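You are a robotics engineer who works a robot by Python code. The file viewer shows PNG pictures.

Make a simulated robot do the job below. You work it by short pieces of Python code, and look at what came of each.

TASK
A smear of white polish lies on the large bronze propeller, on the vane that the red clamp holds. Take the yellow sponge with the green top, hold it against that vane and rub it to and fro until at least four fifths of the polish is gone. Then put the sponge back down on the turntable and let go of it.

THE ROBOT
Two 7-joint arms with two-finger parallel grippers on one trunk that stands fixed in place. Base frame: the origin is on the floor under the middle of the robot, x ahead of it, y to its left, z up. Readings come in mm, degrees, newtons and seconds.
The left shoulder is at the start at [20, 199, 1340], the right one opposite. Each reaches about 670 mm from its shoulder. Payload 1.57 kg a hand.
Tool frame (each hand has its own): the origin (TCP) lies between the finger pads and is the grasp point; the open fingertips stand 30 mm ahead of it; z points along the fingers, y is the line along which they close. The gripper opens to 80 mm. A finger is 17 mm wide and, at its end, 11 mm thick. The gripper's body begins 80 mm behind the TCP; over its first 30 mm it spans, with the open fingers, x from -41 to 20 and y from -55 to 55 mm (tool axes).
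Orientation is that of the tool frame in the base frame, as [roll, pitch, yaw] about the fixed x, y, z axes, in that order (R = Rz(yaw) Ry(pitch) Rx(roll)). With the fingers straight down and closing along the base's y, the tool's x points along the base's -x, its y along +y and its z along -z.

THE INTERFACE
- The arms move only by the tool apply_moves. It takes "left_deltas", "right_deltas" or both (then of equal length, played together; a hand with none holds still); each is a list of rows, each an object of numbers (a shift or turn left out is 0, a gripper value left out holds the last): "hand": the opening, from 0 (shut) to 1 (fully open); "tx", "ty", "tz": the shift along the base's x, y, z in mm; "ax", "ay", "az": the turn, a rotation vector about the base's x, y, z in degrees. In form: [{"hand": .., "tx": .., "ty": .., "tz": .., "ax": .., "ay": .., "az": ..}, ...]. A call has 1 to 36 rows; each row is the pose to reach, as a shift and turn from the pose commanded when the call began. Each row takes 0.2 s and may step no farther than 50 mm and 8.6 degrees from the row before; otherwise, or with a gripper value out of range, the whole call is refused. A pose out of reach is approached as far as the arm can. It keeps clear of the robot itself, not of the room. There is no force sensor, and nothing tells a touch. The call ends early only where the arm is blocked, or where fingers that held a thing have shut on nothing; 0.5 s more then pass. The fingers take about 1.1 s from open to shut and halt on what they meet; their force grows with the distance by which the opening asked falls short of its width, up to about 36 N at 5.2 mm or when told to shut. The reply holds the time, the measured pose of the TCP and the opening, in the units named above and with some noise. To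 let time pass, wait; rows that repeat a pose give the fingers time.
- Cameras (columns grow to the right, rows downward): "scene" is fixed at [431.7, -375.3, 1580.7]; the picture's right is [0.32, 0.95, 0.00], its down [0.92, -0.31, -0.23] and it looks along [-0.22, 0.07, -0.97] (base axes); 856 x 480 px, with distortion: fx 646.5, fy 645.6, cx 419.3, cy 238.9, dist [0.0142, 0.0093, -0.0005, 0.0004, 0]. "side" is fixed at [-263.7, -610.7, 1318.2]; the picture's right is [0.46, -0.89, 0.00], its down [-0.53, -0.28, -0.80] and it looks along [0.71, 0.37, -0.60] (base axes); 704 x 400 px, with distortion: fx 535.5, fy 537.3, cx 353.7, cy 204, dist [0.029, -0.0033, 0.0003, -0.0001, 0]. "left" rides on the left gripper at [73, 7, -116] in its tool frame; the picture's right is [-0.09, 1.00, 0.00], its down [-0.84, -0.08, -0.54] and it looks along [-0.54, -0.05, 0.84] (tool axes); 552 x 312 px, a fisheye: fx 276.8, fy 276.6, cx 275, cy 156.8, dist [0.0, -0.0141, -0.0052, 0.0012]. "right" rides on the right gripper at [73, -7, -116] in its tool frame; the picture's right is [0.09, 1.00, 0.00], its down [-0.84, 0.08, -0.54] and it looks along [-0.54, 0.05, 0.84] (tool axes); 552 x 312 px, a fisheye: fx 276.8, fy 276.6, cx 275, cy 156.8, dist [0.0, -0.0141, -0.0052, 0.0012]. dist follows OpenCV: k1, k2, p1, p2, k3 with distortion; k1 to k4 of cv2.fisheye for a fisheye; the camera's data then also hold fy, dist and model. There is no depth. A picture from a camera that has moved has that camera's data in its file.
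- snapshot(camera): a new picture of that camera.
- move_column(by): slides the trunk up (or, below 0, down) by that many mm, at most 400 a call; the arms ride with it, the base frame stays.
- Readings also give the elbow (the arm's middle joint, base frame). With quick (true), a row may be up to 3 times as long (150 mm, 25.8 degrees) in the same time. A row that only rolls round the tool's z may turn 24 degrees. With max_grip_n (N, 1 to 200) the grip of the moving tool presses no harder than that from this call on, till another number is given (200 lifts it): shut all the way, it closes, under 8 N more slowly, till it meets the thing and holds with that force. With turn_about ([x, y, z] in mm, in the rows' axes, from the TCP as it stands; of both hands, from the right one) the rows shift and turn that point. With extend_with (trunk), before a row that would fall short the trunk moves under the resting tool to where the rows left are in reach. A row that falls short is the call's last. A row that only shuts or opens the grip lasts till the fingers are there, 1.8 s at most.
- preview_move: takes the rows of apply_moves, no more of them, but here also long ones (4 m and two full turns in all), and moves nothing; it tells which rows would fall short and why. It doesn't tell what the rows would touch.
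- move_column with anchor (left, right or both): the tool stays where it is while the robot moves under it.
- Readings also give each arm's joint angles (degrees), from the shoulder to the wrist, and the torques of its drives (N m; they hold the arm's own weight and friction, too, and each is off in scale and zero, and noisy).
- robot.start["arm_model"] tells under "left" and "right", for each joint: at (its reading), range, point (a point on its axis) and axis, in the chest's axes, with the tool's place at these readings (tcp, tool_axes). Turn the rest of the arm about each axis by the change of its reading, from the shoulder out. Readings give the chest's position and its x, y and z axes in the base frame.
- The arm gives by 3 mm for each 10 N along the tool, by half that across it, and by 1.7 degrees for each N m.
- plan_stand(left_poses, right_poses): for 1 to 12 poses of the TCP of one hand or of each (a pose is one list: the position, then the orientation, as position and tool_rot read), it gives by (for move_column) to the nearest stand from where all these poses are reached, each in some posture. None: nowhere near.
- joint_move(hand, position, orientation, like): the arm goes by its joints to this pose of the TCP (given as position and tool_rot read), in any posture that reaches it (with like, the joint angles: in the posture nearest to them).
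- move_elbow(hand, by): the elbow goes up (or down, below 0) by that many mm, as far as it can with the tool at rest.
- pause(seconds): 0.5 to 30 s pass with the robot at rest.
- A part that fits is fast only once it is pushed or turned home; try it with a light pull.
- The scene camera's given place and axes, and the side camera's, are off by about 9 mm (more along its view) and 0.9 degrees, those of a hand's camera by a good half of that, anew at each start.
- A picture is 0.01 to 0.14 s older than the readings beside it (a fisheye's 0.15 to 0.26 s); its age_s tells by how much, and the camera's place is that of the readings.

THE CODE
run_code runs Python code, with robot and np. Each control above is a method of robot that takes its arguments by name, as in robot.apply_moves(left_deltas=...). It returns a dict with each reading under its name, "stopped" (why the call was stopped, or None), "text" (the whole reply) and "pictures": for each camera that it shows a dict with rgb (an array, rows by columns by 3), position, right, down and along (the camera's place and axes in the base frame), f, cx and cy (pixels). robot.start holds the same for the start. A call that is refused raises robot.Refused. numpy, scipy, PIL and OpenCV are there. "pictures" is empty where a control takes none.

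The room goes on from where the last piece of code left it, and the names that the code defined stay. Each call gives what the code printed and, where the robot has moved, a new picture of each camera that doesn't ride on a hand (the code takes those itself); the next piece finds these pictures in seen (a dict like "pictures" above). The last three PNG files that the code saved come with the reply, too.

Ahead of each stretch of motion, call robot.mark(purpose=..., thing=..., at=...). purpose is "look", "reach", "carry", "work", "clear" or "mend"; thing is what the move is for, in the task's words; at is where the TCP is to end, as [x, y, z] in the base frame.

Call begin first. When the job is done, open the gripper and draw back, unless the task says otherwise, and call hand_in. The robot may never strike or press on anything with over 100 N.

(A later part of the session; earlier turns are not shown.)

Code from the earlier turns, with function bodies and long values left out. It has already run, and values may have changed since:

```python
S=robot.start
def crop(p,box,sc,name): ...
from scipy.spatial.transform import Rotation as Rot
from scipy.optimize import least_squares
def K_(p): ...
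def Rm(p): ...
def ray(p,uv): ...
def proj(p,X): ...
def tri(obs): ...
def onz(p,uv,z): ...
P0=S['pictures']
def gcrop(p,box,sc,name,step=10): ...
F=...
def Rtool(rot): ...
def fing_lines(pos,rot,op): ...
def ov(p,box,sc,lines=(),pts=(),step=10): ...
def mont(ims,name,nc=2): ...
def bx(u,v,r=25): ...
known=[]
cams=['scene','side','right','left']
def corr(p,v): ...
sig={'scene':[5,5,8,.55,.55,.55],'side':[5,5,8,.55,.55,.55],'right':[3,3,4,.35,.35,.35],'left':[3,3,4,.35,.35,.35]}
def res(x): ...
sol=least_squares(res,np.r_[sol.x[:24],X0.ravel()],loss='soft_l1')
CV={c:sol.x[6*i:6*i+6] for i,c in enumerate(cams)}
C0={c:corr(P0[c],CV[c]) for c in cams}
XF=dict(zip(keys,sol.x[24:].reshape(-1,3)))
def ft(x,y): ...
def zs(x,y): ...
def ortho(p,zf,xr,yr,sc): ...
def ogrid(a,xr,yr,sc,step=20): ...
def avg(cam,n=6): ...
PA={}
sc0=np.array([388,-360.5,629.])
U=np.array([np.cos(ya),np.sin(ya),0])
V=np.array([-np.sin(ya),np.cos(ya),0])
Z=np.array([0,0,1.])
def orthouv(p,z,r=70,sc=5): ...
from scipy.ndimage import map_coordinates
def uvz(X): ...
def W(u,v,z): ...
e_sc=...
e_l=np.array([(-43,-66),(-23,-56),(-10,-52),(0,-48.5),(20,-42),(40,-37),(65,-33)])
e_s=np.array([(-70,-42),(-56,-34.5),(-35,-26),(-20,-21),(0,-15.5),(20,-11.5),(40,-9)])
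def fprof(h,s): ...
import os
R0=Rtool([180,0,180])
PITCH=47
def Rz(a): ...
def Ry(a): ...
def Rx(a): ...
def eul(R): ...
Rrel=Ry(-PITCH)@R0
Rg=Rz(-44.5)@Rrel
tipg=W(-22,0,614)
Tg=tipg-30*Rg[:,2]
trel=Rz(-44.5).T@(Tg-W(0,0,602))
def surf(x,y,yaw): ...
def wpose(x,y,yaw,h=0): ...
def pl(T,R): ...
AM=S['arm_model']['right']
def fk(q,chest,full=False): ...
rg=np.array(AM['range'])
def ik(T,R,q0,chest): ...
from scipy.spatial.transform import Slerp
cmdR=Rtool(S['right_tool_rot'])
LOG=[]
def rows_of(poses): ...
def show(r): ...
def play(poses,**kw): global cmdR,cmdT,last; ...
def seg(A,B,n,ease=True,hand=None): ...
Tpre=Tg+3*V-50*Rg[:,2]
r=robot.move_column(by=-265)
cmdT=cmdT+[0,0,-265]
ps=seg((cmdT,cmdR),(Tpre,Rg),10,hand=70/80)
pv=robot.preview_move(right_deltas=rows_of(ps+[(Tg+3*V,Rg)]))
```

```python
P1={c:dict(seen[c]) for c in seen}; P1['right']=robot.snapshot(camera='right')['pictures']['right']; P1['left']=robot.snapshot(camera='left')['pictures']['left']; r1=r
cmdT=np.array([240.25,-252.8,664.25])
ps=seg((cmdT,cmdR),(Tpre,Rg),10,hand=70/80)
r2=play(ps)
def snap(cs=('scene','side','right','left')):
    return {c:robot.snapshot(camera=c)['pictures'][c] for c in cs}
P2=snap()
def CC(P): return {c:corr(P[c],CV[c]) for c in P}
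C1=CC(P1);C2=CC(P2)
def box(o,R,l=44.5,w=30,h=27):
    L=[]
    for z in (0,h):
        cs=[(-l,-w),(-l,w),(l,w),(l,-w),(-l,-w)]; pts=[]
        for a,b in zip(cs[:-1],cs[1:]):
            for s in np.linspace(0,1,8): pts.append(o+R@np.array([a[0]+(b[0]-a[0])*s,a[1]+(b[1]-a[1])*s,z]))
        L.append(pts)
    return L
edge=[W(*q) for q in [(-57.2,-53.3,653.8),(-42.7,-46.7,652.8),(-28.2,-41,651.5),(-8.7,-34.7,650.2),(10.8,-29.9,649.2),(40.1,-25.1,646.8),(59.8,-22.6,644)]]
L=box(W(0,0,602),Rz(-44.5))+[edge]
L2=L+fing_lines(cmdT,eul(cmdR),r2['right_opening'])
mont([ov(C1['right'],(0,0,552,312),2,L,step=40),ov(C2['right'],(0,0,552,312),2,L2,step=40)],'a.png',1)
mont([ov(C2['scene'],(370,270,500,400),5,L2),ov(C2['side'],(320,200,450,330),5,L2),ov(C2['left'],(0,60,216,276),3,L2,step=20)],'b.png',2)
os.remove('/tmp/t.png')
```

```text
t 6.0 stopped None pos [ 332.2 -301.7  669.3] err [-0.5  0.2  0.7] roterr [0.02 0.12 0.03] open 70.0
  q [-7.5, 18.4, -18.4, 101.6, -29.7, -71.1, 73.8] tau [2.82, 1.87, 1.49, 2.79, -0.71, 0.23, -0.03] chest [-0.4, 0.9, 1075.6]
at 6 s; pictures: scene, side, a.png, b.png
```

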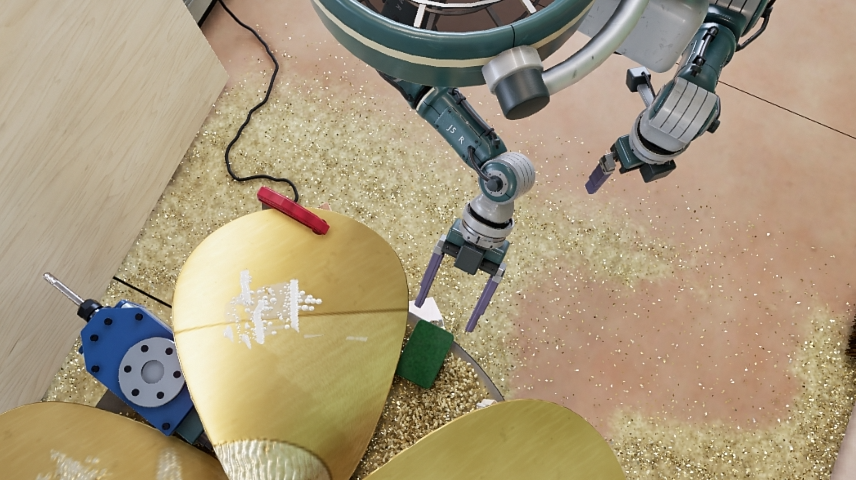

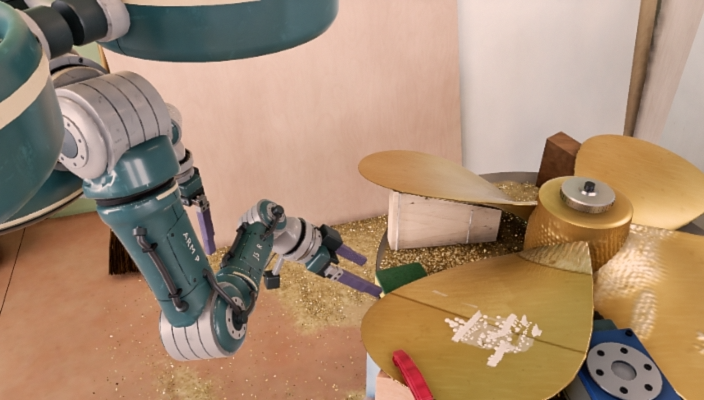

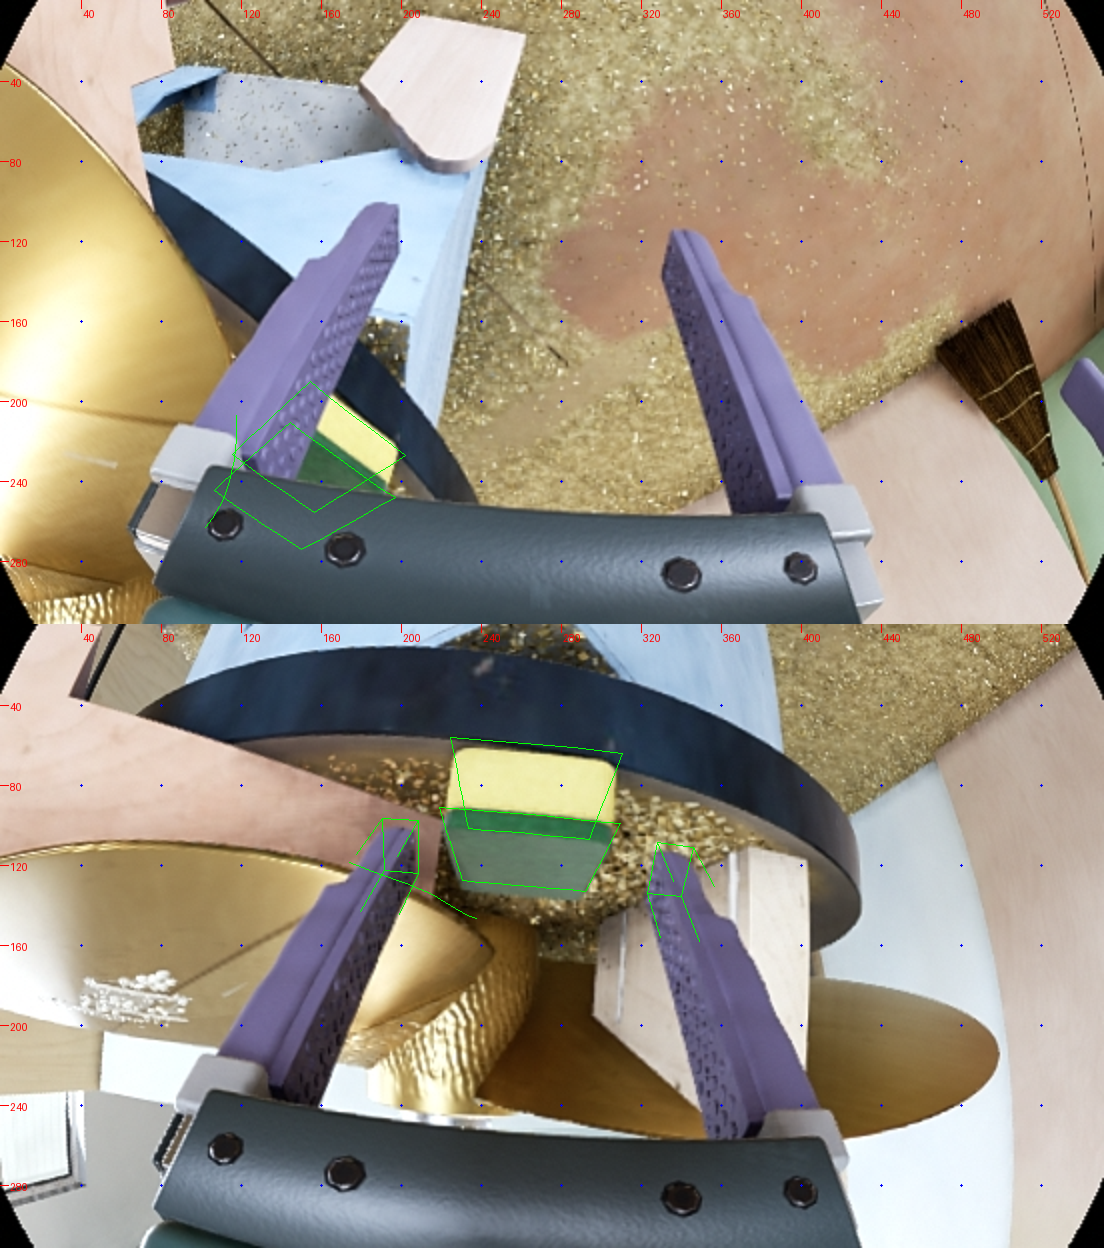

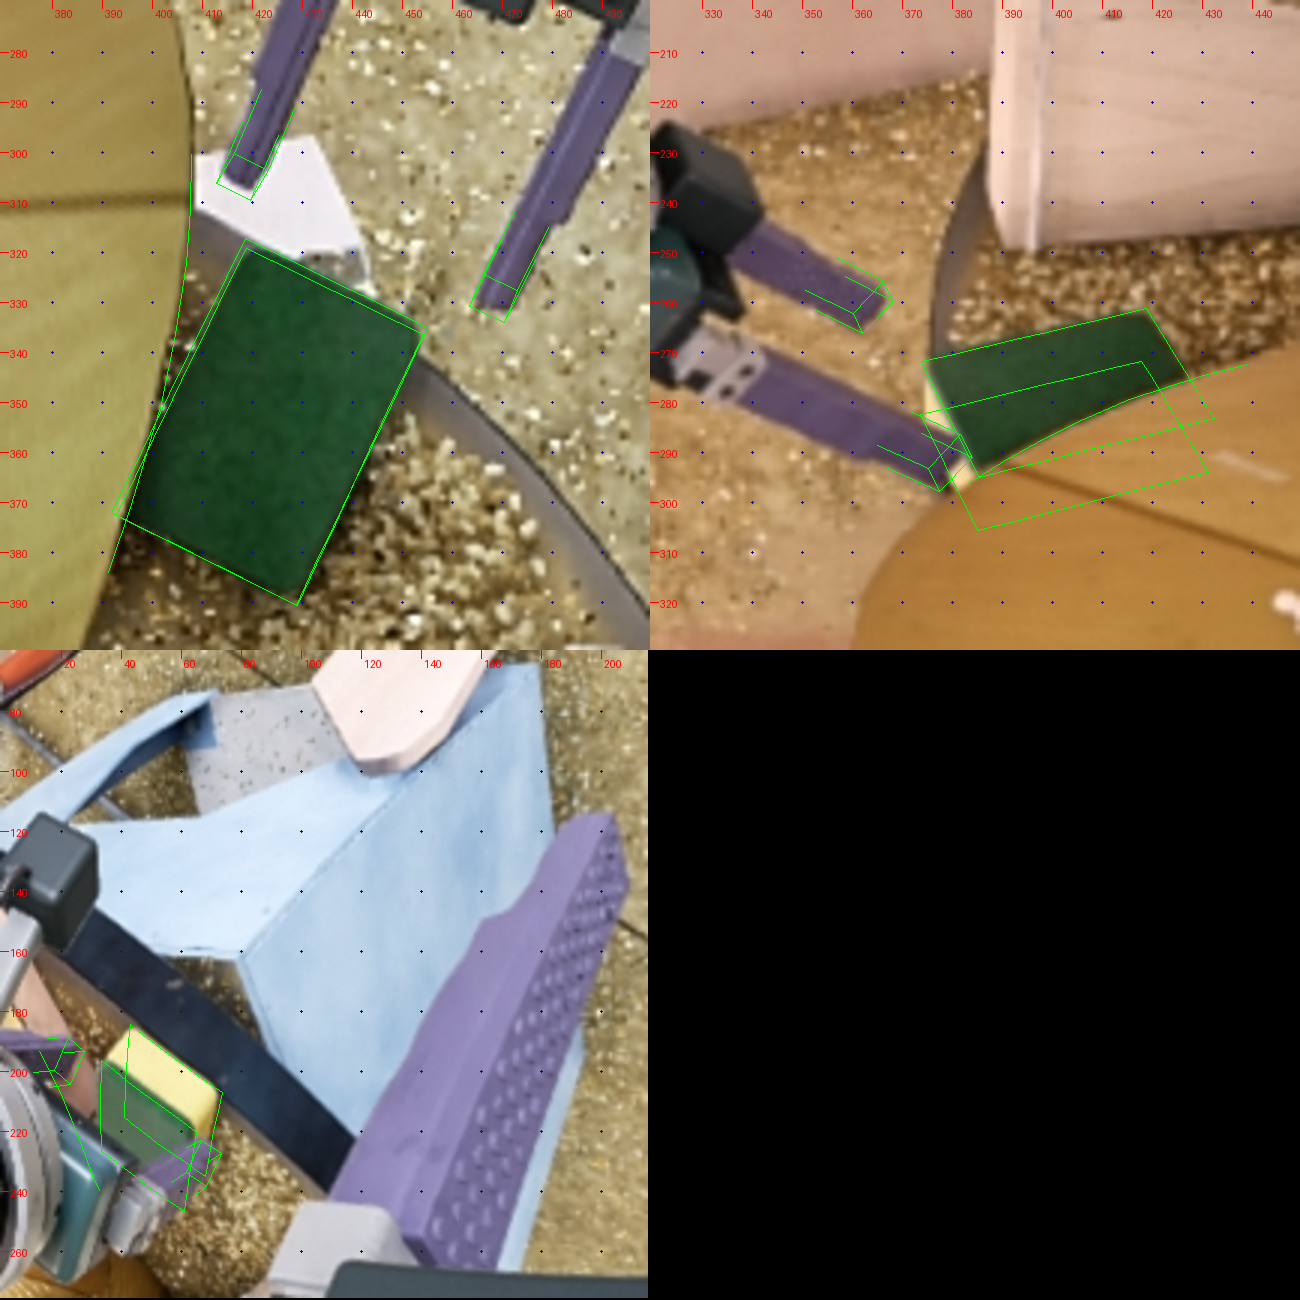

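```python
pts=[XF[k] for k in 'ABCDEFGHIJKL']
ov(C2['right'],(25,160,135,215),11,pts=pts).save('a.png')
ov(C2['right'],(190,40,340,160),8,L).save('b.png')
mont([ov(C1['right'],(0,170,110,250),6,pts=pts),ov(C2['left'],(0,170,110,250),6,L)],'c.png')
os.remove('/tmp/t.png')
for P,rr in ((P0,S),(P1,r1),(P2,r2)):
    R=Rtool(rr['right_tool_rot']); print(R.T@(P['right']['position']-np.array(rr['right_position'])),(Rm(P['right'])@R).round(4).tolist())
print(cmdR.T@(P2['right']['position']-cmdT))
```

```text
[  75.2   -6.8 -116.2] [[0.0933, 0.9956, -0.0005], [-0.8359, 0.078, -0.5433], [-0.5409, 0.0511, 0.8395]]
[  73.6   -9.  -115.8] [[0.092, 0.9958, 0.0008], [-0.8368, 0.0777, -0.5419], [-0.5397, 0.0492, 0.8405]]
[  72.84647126   -7.2124267  -115.44605895] [[0.0925, 0.9957, -0.0025], [-0.8365, 0.0764, -0.5426], [-0.5401, 0.0523, 0.84]]
[  72.43916318   -7.41653357 -116.45010601]
at 6 s; pictures: a.png, b.png, c.png
```

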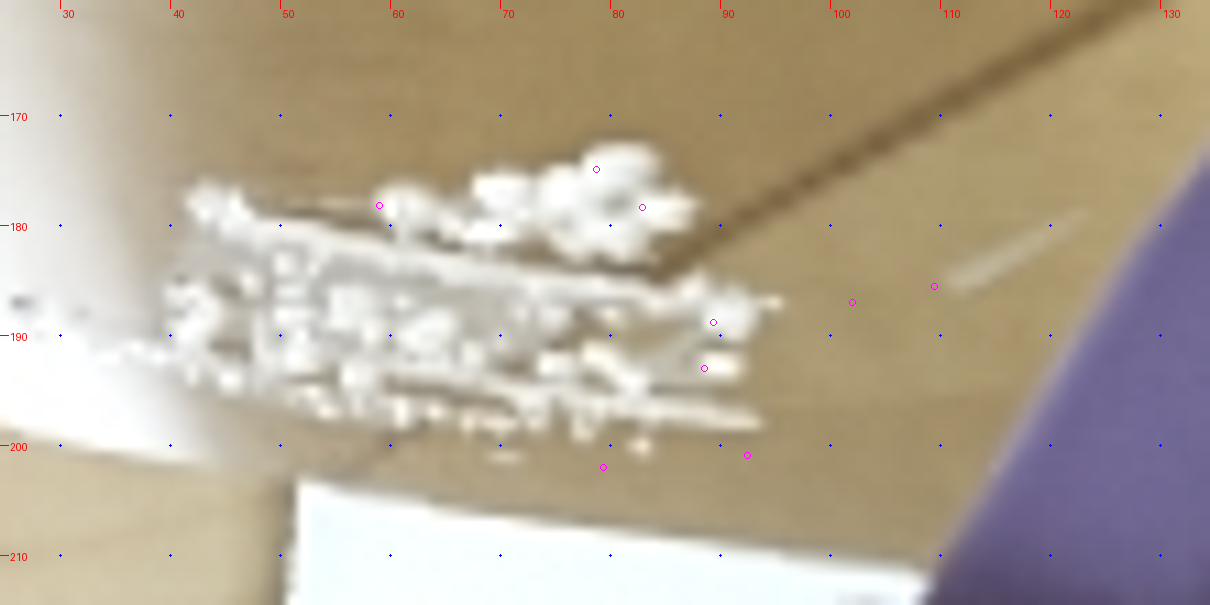

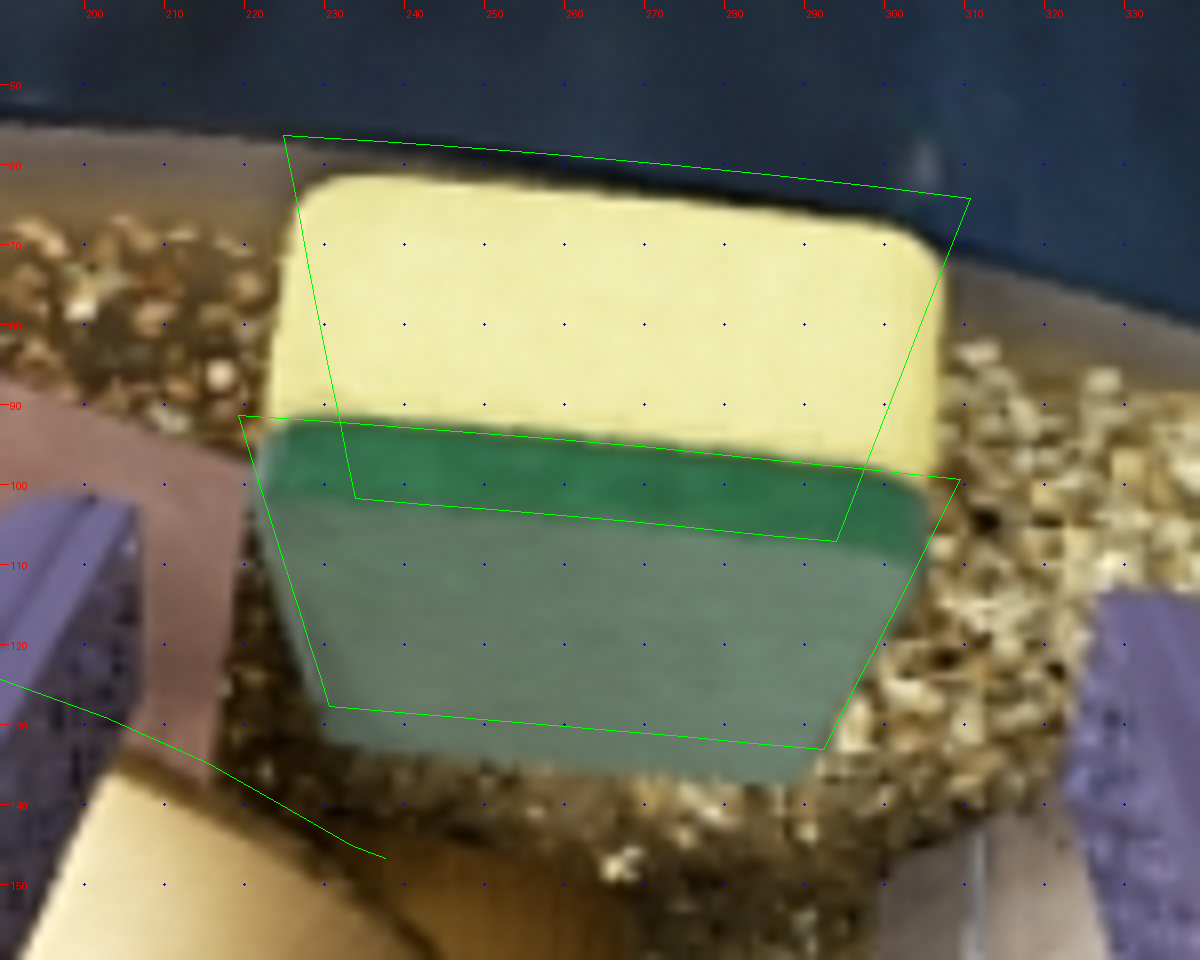

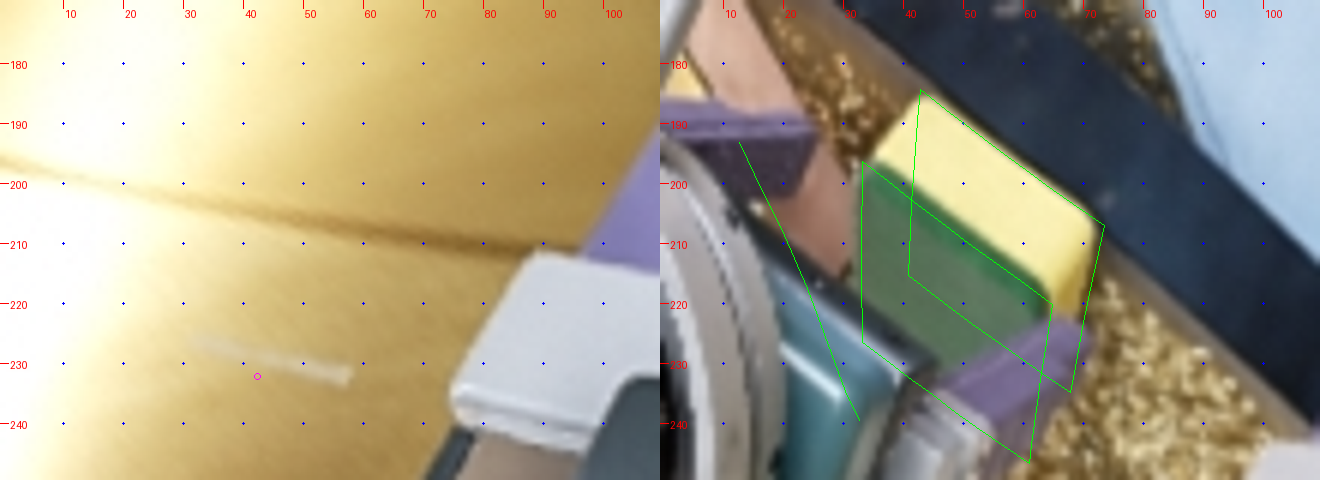

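```python
imgs={'scene':('scene',P0['scene']),'side':('side',P0['side']),'right':('right',P0['right']),'left':('left',P0['left']),'r1':('right',P1['right']),'r2':('right',P2['right']),'l2':('left',P2['left'])}
for k,uv in dict(A=(80.8,174.8),B=(84.7,178.7),C=(90.7,188.3),D=(89.7,192.7),E=(61,178.5),J=(111,185.5)).items(): F[k]['r2']=uv
F['I']['r1']=(44.8,229.5)
for k in ('s1','s2','s3'): F.pop(k,None)
keys=list(F)
edges=[('r2','nb',[(240,61.3),(270,63.7),(298,66.8)]),('r2','nt',[(235,101.7),(270,104.7),(297,108)]),('r2','ft',[(235,132.7),(285,137.7)]),('r2','lt',[(222,108),(228,128)]),('r2','rt',[(302,116),(292,134)]),
('scene','nt',[(435,324.8)]),('scene','ft',[(410,381.7)]),('scene','lt',[(410,337)]),('scene','rt',[(449,347.5),(433,381)]),('side','rt',[(400,265.2)]),('side','ft',[(423,268.5)]),('l2','nb',[(58,195.7)]),('l2','lt',[(31.7,208)]),('right','nb',[(223,101.8)]),('right','rt',[(215,134)])]
known2=[(c,X,uv) for c,X,uv in known if c in('scene','side')]
for s in (-1,1):
    X=cmdT+cmdR@[0,s*40.5,30]
    known2+=[('scene',X,proj(C2['scene'],X)+(.2,-.8)),('side',X,proj(C2['side'],X)+(0,-.3))]
def nomcam(h,T,R):
    s=1 if h=='right' else -1
    q=dict(P0[h]); q['position']=T+R@np.array([73,-7*s,-116.]); M=np.array([[.0925*s,.9957,0],[-.8364,.0775*s,-.5426],[-.5402,.0503*s,.84]])@R.T
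    q['right'],q['down'],q['along']=M; return q
own=[(c,nomcam(c,np.array(S[c+'_position']),R0),X,uv) for c,X,uv in known if c in('left','right')]
ik_=list(imgs)
def unpack(x):
    cv={c:x[6*i:6*i+6] for i,c in enumerate(cams)}; nz=x[24:24+6*len(ik_)].reshape(-1,6); o=24+6*len(ik_)
    return cv,nz,{k:corr(imgs[k][1],cv[imgs[k][0]]+(nz[i] if i>1 else 0)) for i,k in enumerate(ik_)},x[o:o+7],x[o+7:].reshape(-1,3)
def res2(x):
    cv,nz,C,s,X=unpack(x); r=[]
    for c in cams: r+=list(cv[c]/sig[c])
    r+=list((nz/[.9,.9,.6,.08,.08,.08]).ravel())
    for k,Xk in zip(keys,X):
        for c,uv in F[k].items(): r+=list((proj(C[c],Xk)-uv)/(1.2 if k[0] in 'szLN' else .5))
    for c,Xk,uv in known2: r+=list((proj(C[c],Xk)-uv)/1.)
    for c,p,Xk,uv in own: r+=list((proj(corr(p,cv[c]),Xk)-uv)/1.)
    o=np.array(s[:3]);R=Rz(s[3]);l,w,h=s[4]/2,s[5]/2,s[6]
    E={'nb':([-l,0,0],1),'nt':([-l,0,h],1),'ft':([l,0,h],1),'lt':([0,-w,h],0),'rt':([0,w,h],0)}
    for c,e,uvs in edges:
        a=o+R@E[e][0]-C[c]['position']; n=np.cross(a,R[:,E[e][1]]); n/=np.linalg.norm(n)
        for uv in uvs: r.append(ray(C[c],uv)@n*C[c]['f']/.7)
    return np.array(r)
x0=np.r_[sol.x[:24],np.zeros(6*len(ik_)),[388,-360.5,602,-44.5,89,60,30],np.ravel([XF[k] for k in keys])]
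sol2=least_squares(res2,x0,loss='soft_l1'); CV,nz,CI,spg,X=unpack(sol2.x)
sd=np.sqrt(np.diag(np.linalg.inv(sol2.jac.T@sol2.jac)))
print(sol2.cost,{c:v.round(2) for c,v in CV.items()}); print(nz.round(2)); print('sponge',spg.round(1),unpack(sd)[3].round(1))
for k,a,s in zip(keys,X,unpack(sd)[4]): print(k,a.round(1),(a-XF[k]).round(1),s.round(1))
XF2=dict(zip(keys,X))
e2=[onz(CI['scene'],proj(C0['scene'],e),e[2]) for e in edge]; print(uvz(np.array(e2)).round(1), uvz(spg[:3]))
print('wood',uvz(onz(CI['r2'],(220,98),spg[2])),uvz(onz(CI['r2'],(190,86),spg[2])),uvz(onz(CI['r2'],(150,70),spg[2])))
```

```text
21.728434711908925 {'scene': array([  1.72,   3.49, -13.93,   0.09,   0.53,   0.  ]), 'side': array([-1.98,  4.27, -1.48,  0.2 ,  0.32, -0.39]), 'right': array([ 5.64,  2.64, -1.18,  0.69,  0.04,  0.63]), 'left': array([-0.74,  2.57,  5.39,  0.46, -0.12,  0.11])}
[[ 0.   -0.   -0.   -0.   -0.   -0.  ]
 [ 0.   -0.   -0.    0.   -0.    0.  ]
 [ 0.21  0.02  0.21 -0.   -0.03  0.01]
 [ 0.06 -0.12 -0.02 -0.    0.01 -0.03]
 [-0.1   1.32 -0.19  0.02  0.01  0.02]
 [ 0.31 -0.75 -0.39 -0.   -0.    0.  ]
 [ 0.01  0.2  -0.    0.01 -0.    0.01]]
sponge [ 388.5 -361.4  601.4  -45.2   88.4   58.5   31. ] [1.  1.  1.2 0.6 1.6 0.7 0.5]
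A [ 276.2 -478.9  691.9] [ 0.7 -1.3 -1.3] [0.8 0.9 1.1]
B [ 282.7 -491.2  694.6] [ 0.6 -1.3 -0.8] [0.8 0.9 1.2]
C [ 298.  -529.1  703.9] [ 0.6 -1.5 -1. ] [0.9 1.  1.2]
D [ 300.9 -547.2  709.4] [ 0.5 -1.6 -0.7] [0.9 1.  1.3]
E [ 258.1 -496.5  698.3] [ 0.5 -1.3 -0.9] [0.8 0.9 1.2]
F [ 206.6 -561.2  717.3] [ 0.2 -1.6 -1. ] [1.  1.1 1.4]
G [ 313.9 -580.7  719.8] [ 0.7 -1.7 -0.6] [1.  1.1 1.5]
H [ 298.8 -599.1  724.7] [ 0.6 -1.8 -0.7] [1.2 1.2 1.6]
I [ 340.9 -445.7  672.9] [ 0.9 -1.1 -1.6] [0.9 0.9 1.4]
J [ 317.5 -511.9  697.2] [ 0.9 -1.4 -0.8] [0.9 1.  1.2]
K [ 310.1 -516.7  700. ] [ 0.7 -1.4 -0.7] [0.9 1.  1.5]
L [ 323.  -363.6  653.1] [ 0.8 -0.8 -0.9] [1.4 1.4 2.6]
M [ 213.  -601.   725.5] [ 0.2 -1.8 -0.9] [1.  1.1 1.5]
b1 [ 331.1 -716.7  699.1] [ 0.8 -2.3 -1. ] [1.3 1.5 2. ]
b2 [ 311.5 -688.9  699.5] [ 0.7 -2.2 -1. ] [1.3 1.4 1.9]
b3 [ 277.6 -692.   699.2] [ 0.6 -2.2 -1. ] [1.3 1.4 1.9]
b4 [ 263.4 -722.8  699.2] [ 0.5 -2.4 -1.1] [1.3 1.5 1.9]
b5 [ 282.9 -750.9  699.1] [ 0.7 -2.5 -1.1] [1.4 1.6 2. ]
b6 [ 316.8 -747.6  699.1] [ 0.8 -2.5 -1. ] [1.4 1.6 2. ]
b7 [ 372.3 -720.7  694. ] [ 1.  -2.3 -0.9] [1.4 1.5 2. ]
N [ 265.4 -666.5  738.3] [ 0.5 -2.1 -0.7] [1.6 1.7 2.5]
zbroom [713.4 767.9 369.4] [ -7.8 -13.8  11.1] [22.6 33.4 25. ]
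zwood [ 229.5 -284.1   22. ] [ 3.  -0.7 -0.3] [ 4.8  5.4 29.6]
[[-56.  -53.6 653.8]
 [-41.5 -47.  652.8]
 [-27.  -41.2 651.5]
 [ -7.4 -34.9 650.2]
 [ 12.1 -30.1 649.2]
 [ 41.5 -25.2 646.8]
 [ 61.2 -22.7 644. ]] [ 9.84894935e-01 -3.28730882e-01  6.01414545e+02]
wood [ 33.38513434 -42.55140095 601.41454521] [  7.84556277 -67.02477652 601.41454521] [-22.92665185 -95.11435872 601.41454521]
at 6 s; pictures: none, as the robot has not moved
```

```python
Rg=Rz(-45)@Rrel; Tg=W(-19.5,3.7,613.7)-30*Rg[:,2]
robot.mark(purpose='reach',thing='yellow sponge with the green top',at=[float(a) for a in Tg])
r3=play(seg((cmdT,cmdR),(Tg,Rg),6))
P3=snap()
if not r3['stopped'] and np.linalg.norm(np.array(r3['right_position'])-cmdT)<3.5:
    r4=play([(Tg,Rg,0)])
P4=snap(); C3=CC(P3);C4=CC(P4)
L=box(spg[:3],Rz(spg[3]),44.2,29.25,31)
mont([ov(C3['right'],(100,20,452,220),3,L,step=40),ov(C4['right'],(100,20,452,220),3,L,step=40)],'a.png',1)
mont([ov(C3['scene'],(370,270,500,400),5,L),ov(C4['scene'],(370,270,500,400),5,L)],'b.png',2)
os.remove('/tmp/t.png')
```

```text
t 7.5 stopped None pos [ 360.9 -329.3  633.8] err [-0.3 -0.6 -0.4] roterr [0.07 0.07 0.2 ] open 70.0
  q [0.0, 18.2, -17.3, 83.9, -28.8, -60.2, 76.7] tau [3.68, 1.67, 1.43, 2.63, -0.64, 0.03, -0.04] chest [-0.3, 1.0, 1075.6]
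t 10.4 stopped None pos [ 360.7 -329.7  635.1] err [-0.5 -1.   0.9] roterr [-0.19 -0.09  0.13] open 14.3
  q [-0.3, 18.1, -17.1, 84.3, -29.1, -60.4, 76.6] tau [2.97, 1.69, 1.08, 1.44, 0.28, -0.22, -0.04] chest [-0.1, 0.9, 1075.6]
at 11 s; pictures: scene, side, a.png, b.png
```

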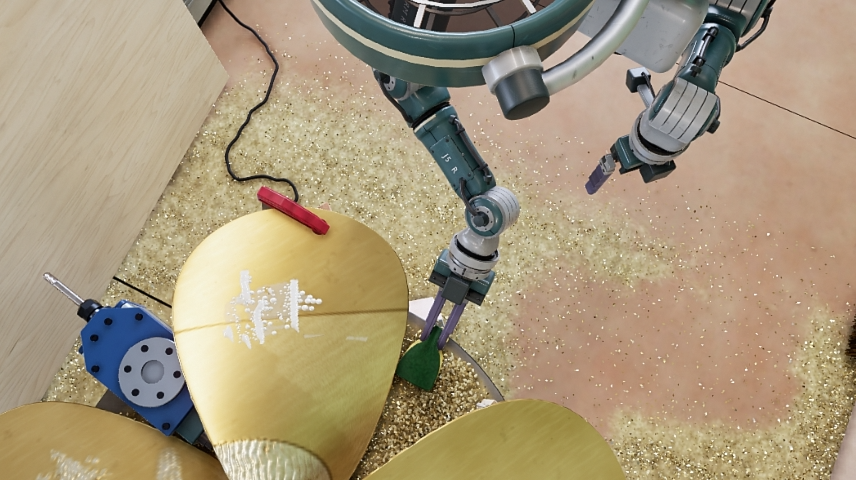

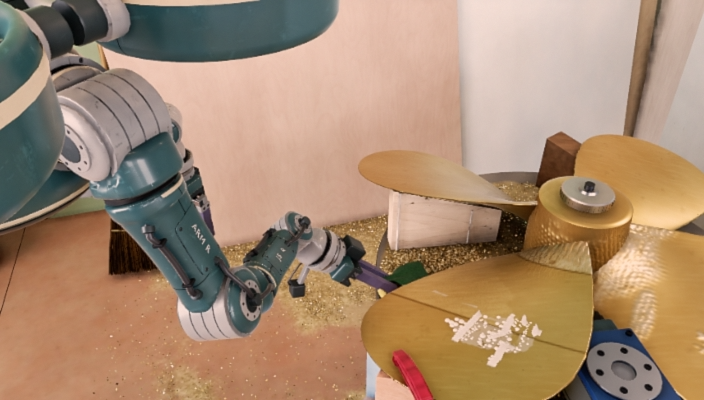

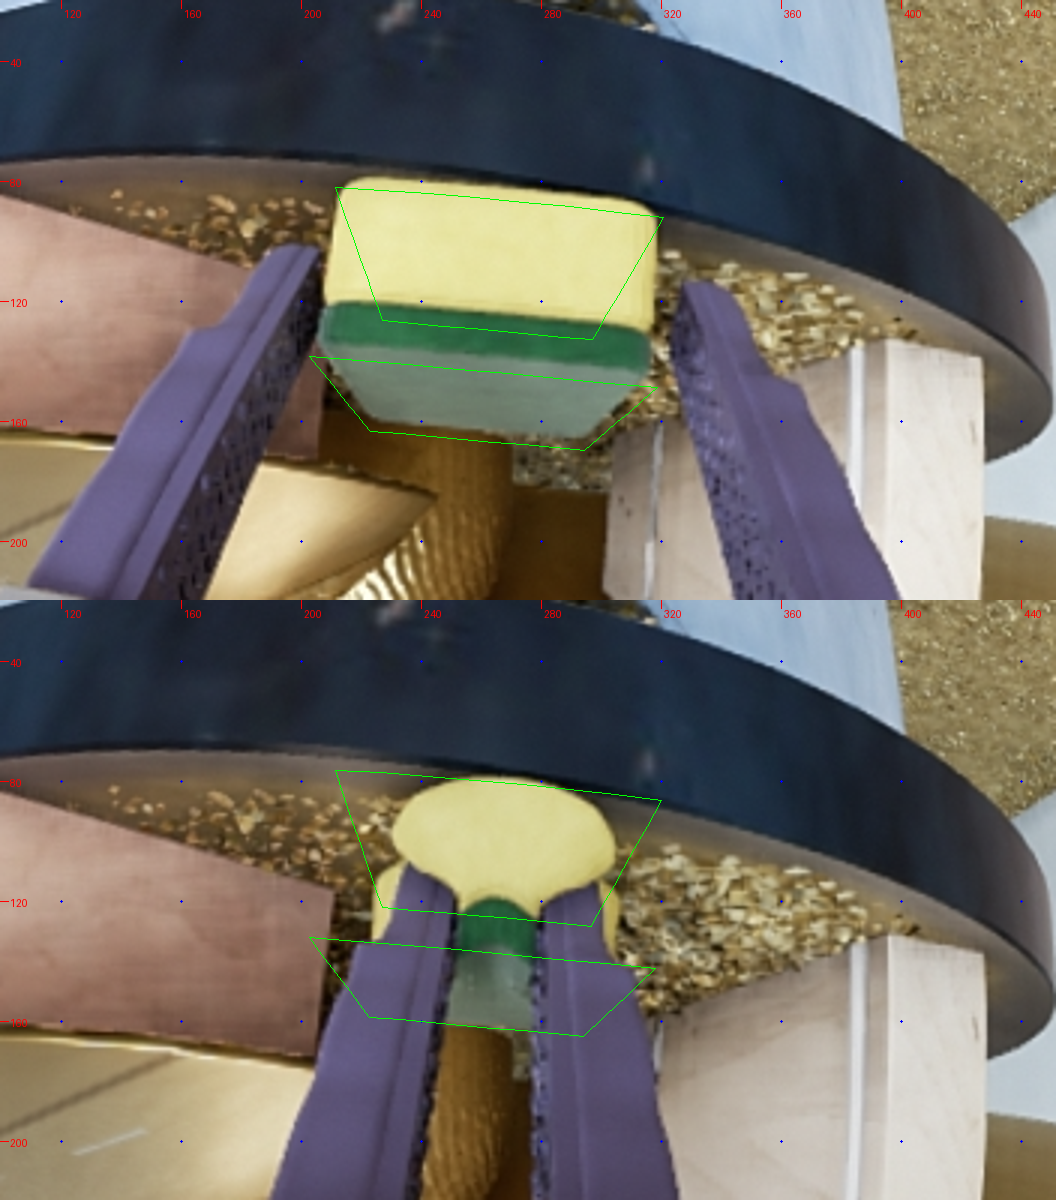

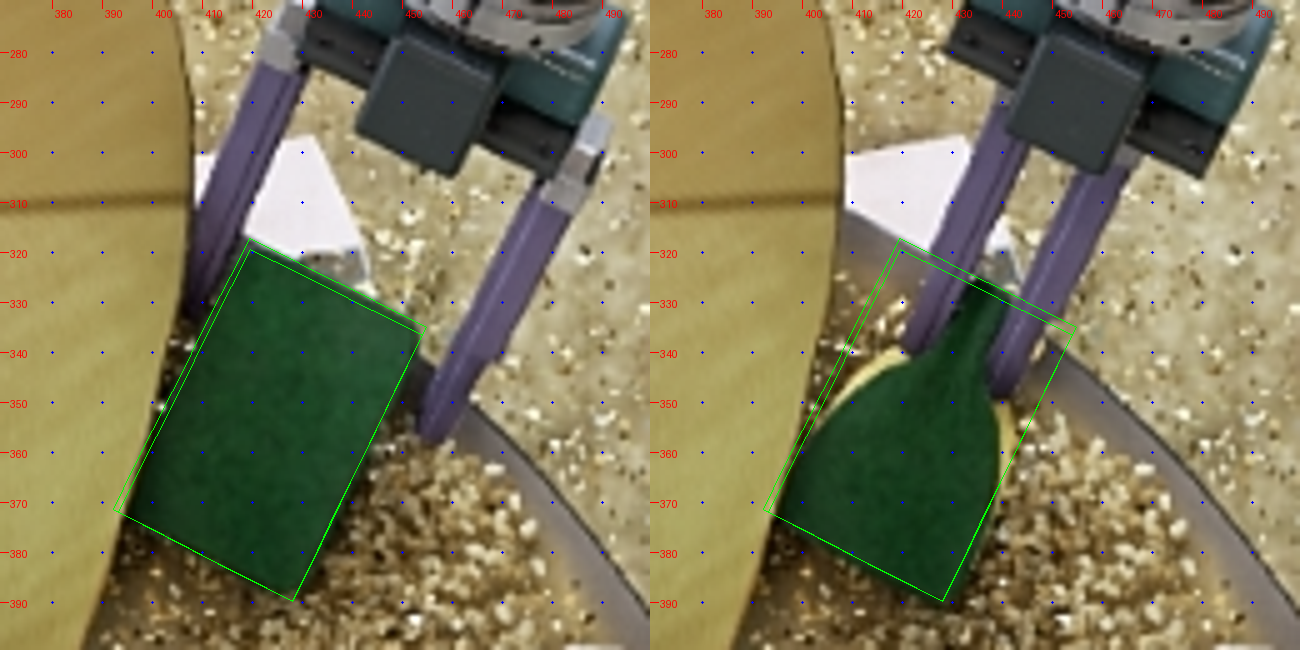

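```python
for c in cams: CI[c]['rgb']=PA[c]['rgb']
from scipy.ndimage import gaussian_filter
def samp(p,X,ch=None):
    uv=proj(p,X.reshape(-1,3)); g=p['rgb'].astype(float).mean(2) if ch is None else p['rgb'][...,ch].astype(float)
    return map_coordinates(g,[uv[:,1],uv[:,0]],order=3).reshape(X.shape[:-1])
# scribed line: find its x on the current surface in two cameras, solve height
ex=[]
for y in list(range(-375,-500,-20))+[-615,-630,-645]:
    xg=np.interp(y,[-666,-600,-510,-364],[265,271,287,323]); xs=np.arange(xg-7,xg+7,.1); best=None
    def lx(c,dz):
        X=np.array([[[x+.2*dy,y+dy,zs(x+.2*dy,y+dy)+dz] for x in xs] for dy in (-4,-2,0,2,4)]); g=samp(CI[c],X,1).mean(0); g=g-np.linspace(g[:10].mean(),g[-10:].mean(),len(g)); w=np.clip(-g+g.min()*.4,0,None); return (w*xs).sum()/w.sum()
    a=[lx('scene',d) for d in (-3,2)];b=[lx('side',d) for d in (-3,2)]; d0,d1=a[0]-b[0],a[1]-b[1]; t=d0/(d0-d1); x=a[0]+(a[1]-a[0])*t
    ex.append([x,y,zs(x,y)-3+5*t]); print(np.round(ex[-1],1),round(-3+5*t,1))
for o in ([('scene',(355,302)),('right',(155.5,64))],[('scene',(359,285)),('right',(162,48))],[('scene',(331,281)),('right',(131.5,54))],[('scene',(246,268.5)),('right',(63,32.5))]):
    X,e=tri([(CI[c],uv) for c,uv in o]); print(X.round(1),e,(X[2]-zs(X[0],X[1])).round(1))
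# outline in the scene picture against the grazing hand picture
g=CI['r2']; ov(g,(0,90,190,150),6).save('a.png'); os.remove('/tmp/t.png')
xr,yr=(130,330),(-690,-340)
mont([ogrid(ortho(CI[c],zs,xr,yr,3),xr,yr,3) for c in ('scene','side')],'b.png',1)
```

```text
[ 319.4 -375.   657.2] 0.2
[ 314.7 -395.   663.4] -0.1
[ 310.  -415.   669.5] -0.3
[ 305.3 -435.   675.6] -0.4
[ 300.6 -455.   681.8] -0.3
[ 295.8 -475.   687.9] -0.3
[ 289.8 -495.   694.8] 0.6
[ 268.9 -615.   727.7] 0.4
[ 267.2 -630.   731.5] 0.3
[ 265.7 -645.   734.9] -0.4
[ 283.6 -436.   634.5] [array([-1.2, -0.5]), array([0.9, 0.7])] -44.7
[ 259.  -424.1  629.8] [array([-2.2, -1. ]), array([1.6, 1.4])] -51.0
[ 253.2 -455.   683. ] [array([0.2, 0.1]), array([-0.1, -0.1])] -5.8
[ 205.2 -558.8  715.7] [array([-0.1, -0.1]), array([0.1, 0.1])] -2.4
at 11 s; pictures: a.png, b.png
```

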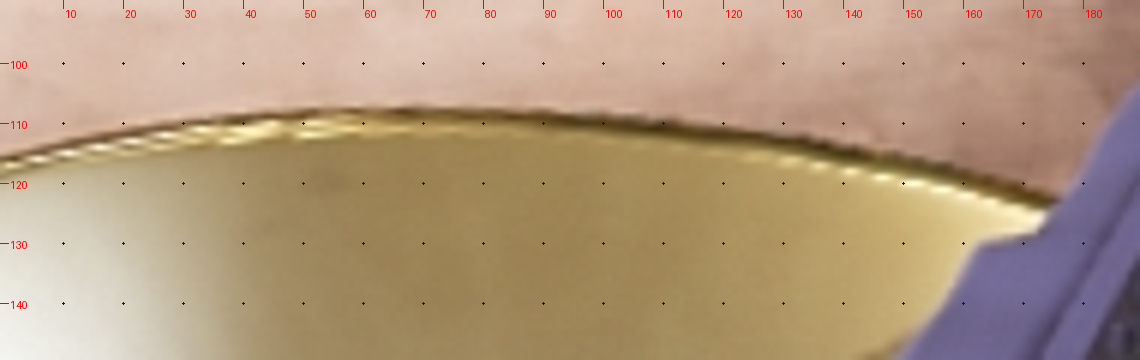

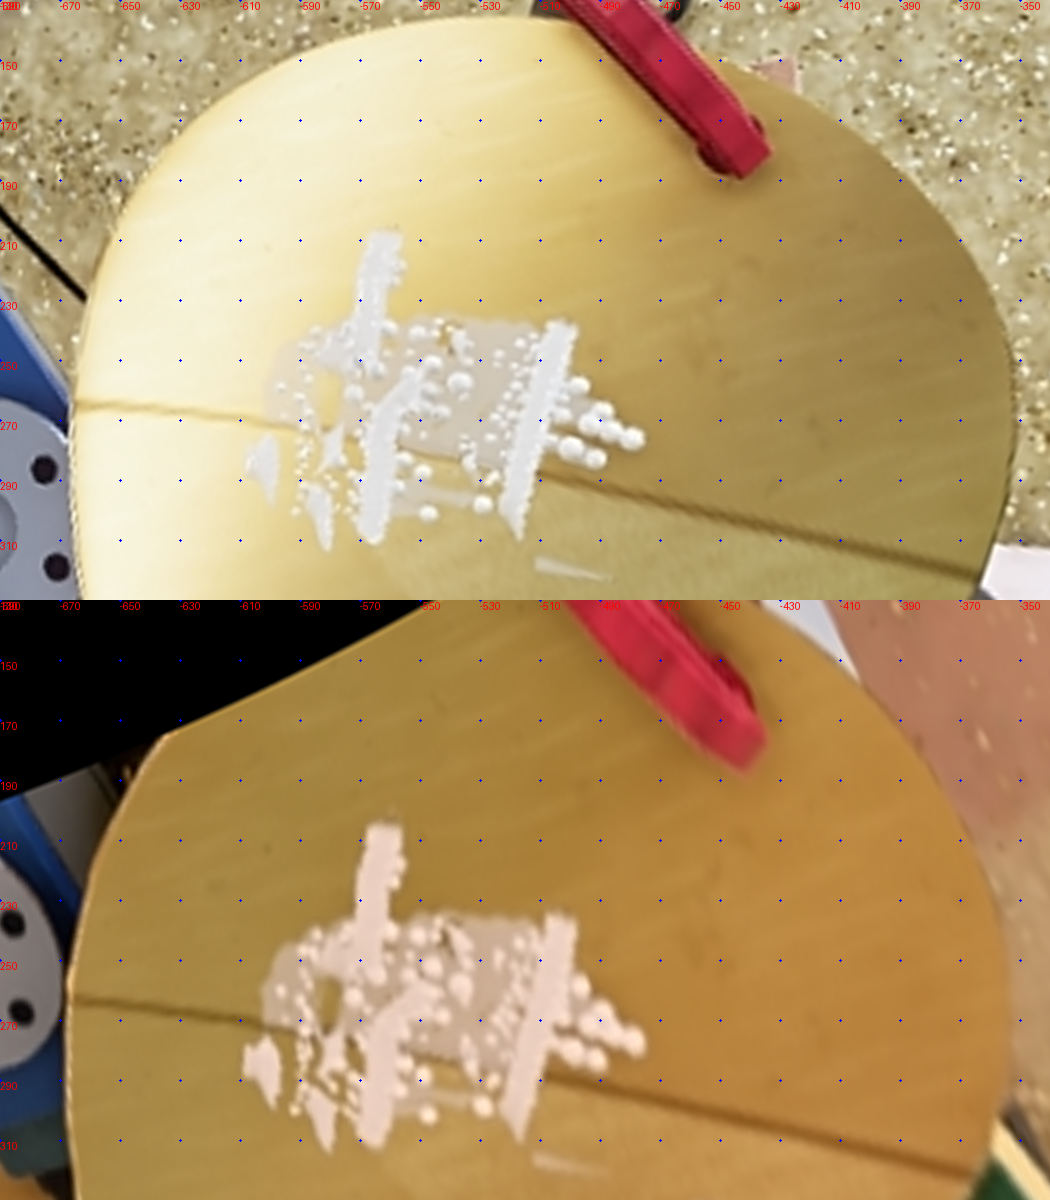

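```python
def op_(c,x,y): return (CI[c],proj(CI[c],[x,y,zs(x,y)]))
more=[tri([op_('scene',*a),op_('side',*b)])[0] for a,b in [((213,-600.5),(212.5,-600)),((205.3,-558.7),(203.5,-559)),((236,-525),(235,-525)),((244,-593),(244.5,-593)),((170,-402.5),(162,-401.5))][:4]]
sp=np.array([XF2[k]-[0,0,(1.7 if k in 'ABCDE' else 0.5 if k in 'FGHK' else 0)] for k in 'ABCDEFGHIJKLMN']+ex+more+[e for e in e2[:5]])
def ft(x,y):
    x=(np.array(x)-280)/100;y=(np.array(y)+530)/100; return np.stack([np.ones_like(x),x,y,x*y,y*y,x*x,x*x*y,x*y*y],-1)
A=ft(sp[:,0],sp[:,1]); co=np.linalg.solve(A.T@A+np.diag([0,0,0,.003,.003,.02,.1,.1]),A.T@sp[:,2]); print(co.round(2),(A@co-sp[:,2]).round(1))
trel=np.array([-42.5,0,634.4-601.4])
YAW=-80
for x,y in ((335,-440),(290,-470),(280,-540),(275,-610),(235,-500),(230,-600)):
    o,Rs=surf(x,y,YAW); T,R=wpose(x,y,YAW,-3); cam=T+R@[88,-7,-106]; print(o.round(1),Rs[:,2].round(3),T.round(),'cam',cam.round(),(cam[2]-zs(cam[0],cam[1])).round())
start=(325,-440)
Th,Rh=wpose(*start,YAW,12)
from scipy.interpolate import PchipInterpolator
way=np.array([Tg,Tg+8*V-5*U+5*Z,Tg+14*V-14*U+16*Z,Tg+12*V-22*U+45*Z,Th+[3,28,8],Th])
tt=[0,2,3.5,5.5,8.5,12]; pc=PchipInterpolator(tt,way); sl=Slerp([0,1],Rot.from_matrix([Rg,Rh]))
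def sm(s): s=np.clip(s,0,1); return 3*s*s-2*s**3
ps=[(pc(i),sl(sm((i-3.5)/8.5)).as_matrix()) for i in range(1,13)]
def sole(T,R):
    Rs=R@Rrel.T; o=T-Rs@trel; return o,Rs
ev=uvz(np.array(e2))
for T,R in ps:
    o,Rs=sole(T,R); cl=[]
    for a in (-44,0,44):
        for b in (-30,30):
            X=o+Rs@[a,b,0]; q=uvz(X); over=np.interp(q[0],np.r_[-106,ev[:,0]],np.r_[-89,ev[:,1]])-q[1]
            if over>-6: cl.append((round(over),round(float(X[2]-zs(X[0],X[1])))))
    print(T.round(),cl)
print(robot.preview_move(right_deltas=rows_of(ps+[wpose(x,y,YAW,-3) for x,y in ((325,-440),(280,-620),(290,-470),(235,-500),(230,-620))]))['text'])
```

```text
[ 7.0442e+02 -6.0000e+00 -2.7100e+01 -8.9400e+00  8.0000e-02  1.8400e+00
 -5.5800e+00  3.1100e+00] [ 0.8  0.8  1.   0.5  0.6  0.1 -0.8 -0.4  0.7 -0.4 -0.7 -0.3 -0.4  1.7
 -0.6 -0.4 -0.2 -0.  -0.   0.1 -0.7 -0.5 -0.6 -0.3 -0.1 -0.1 -0.  -0.3
  0.2 -0.   0.1  0.1  0.2]
[ 335.  -440.   672.9] [0.139 0.291 0.947] [ 332. -391.  690.] cam [ 303. -259.  662.] 33.0
[ 290.  -470.   687.2] [0.098 0.267 0.959] [ 286. -421.  705.] cam [ 257. -289.  680.] 39.0
[ 280.  -540.   707.3] [0.045 0.263 0.964] [ 274. -492.  725.] cam [ 245. -360.  699.] 37.0
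[ 275.  -610.   726.4] [-0.028  0.258  0.966] [ 267. -562.  744.] cam [ 237. -430.  716.] 35.0
[ 235. -500.  700.] [0.079 0.244 0.967] [ 230. -452.  719.] cam [ 201. -319.  696.] 46.0
[ 230.  -600.   724.2] [0.035 0.216 0.976] [ 224. -553.  745.] cam [ 194. -419.  724.] 43.0
[ 363. -325.  636.] [(-2, -46)]
[ 363. -319.  639.] []
[ 362. -312.  646.] []
[ 360. -307.  656.] []
[ 356. -305.  672.] []
[ 350. -308.  686.] [(3, 8)]
[ 339. -328.  701.] [(13, 19), (35, 16)]
[ 329. -351.  712.] [(12, 25), (44, 23), (68, 20), (16, 31)]
[ 326. -364.  714.] [(26, 24), (60, 23), (15, 30), (88, 21), (39, 27)]
[ 325. -374.  713.] [(36, 22), (-1, 26), (72, 21), (30, 25), (102, 21), (57, 23)]
[ 324. -382.  711.] [(44, 18), (9, 20), (81, 19), (41, 20), (112, 19), (70, 18)]
[ 324. -387.  706.] [(48, 12), (15, 13), (85, 13), (47, 13), (117, 13), (76, 12)]
every row is in reach
at 15 s; pictures: scene, side
```

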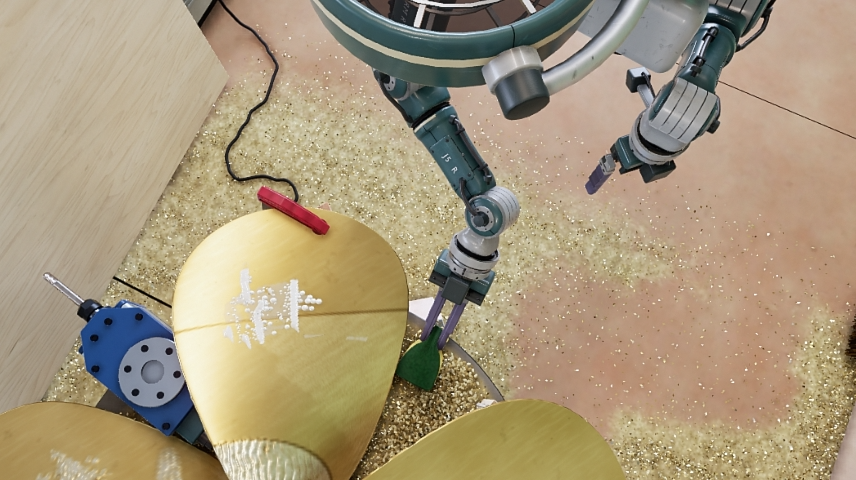

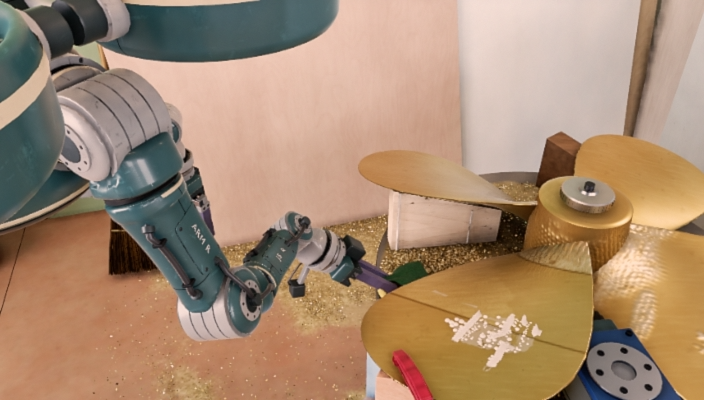

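```python
robot.mark(purpose='carry',thing='yellow sponge, to the vane that the red clamp holds',at=[float(a) for a in Th])
r5=play(ps)
P5=snap();C5=CC(P5)
o,Rs=sole(cmdT,cmdR); L=box(o,Rs,44.2,29.25,31)
mont([ov(C5['right'],(0,0,552,312),2,L,pts=[XF2[k] for k in 'ABCDEIJ'],step=40),ov(C5['left'],(0,0,552,312),2,L,step=40)],'a.png',1)
mont([ov(C5['scene'],(290,260,420,390),5,L),ov(C5['side'],(370,210,500,340),5,L)],'b.png',2)
os.remove('/tmp/t.png')
```

```text
t 17.9 stopped None pos [ 325.6 -385.2  706. ] err [1.7 1.6 0. ] roterr [-0.27  0.07 -0.15] open 5.9
  q [14.3, 8.7, -12.8, 71.8, -50.8, -94.0, 87.1] tau [3.73, 1.16, 1.37, 1.69, -0.05, -0.24, -0.04] chest [-0.0, 1.2, 1075.9]
at 18 s; pictures: scene, side, a.png, b.png
```

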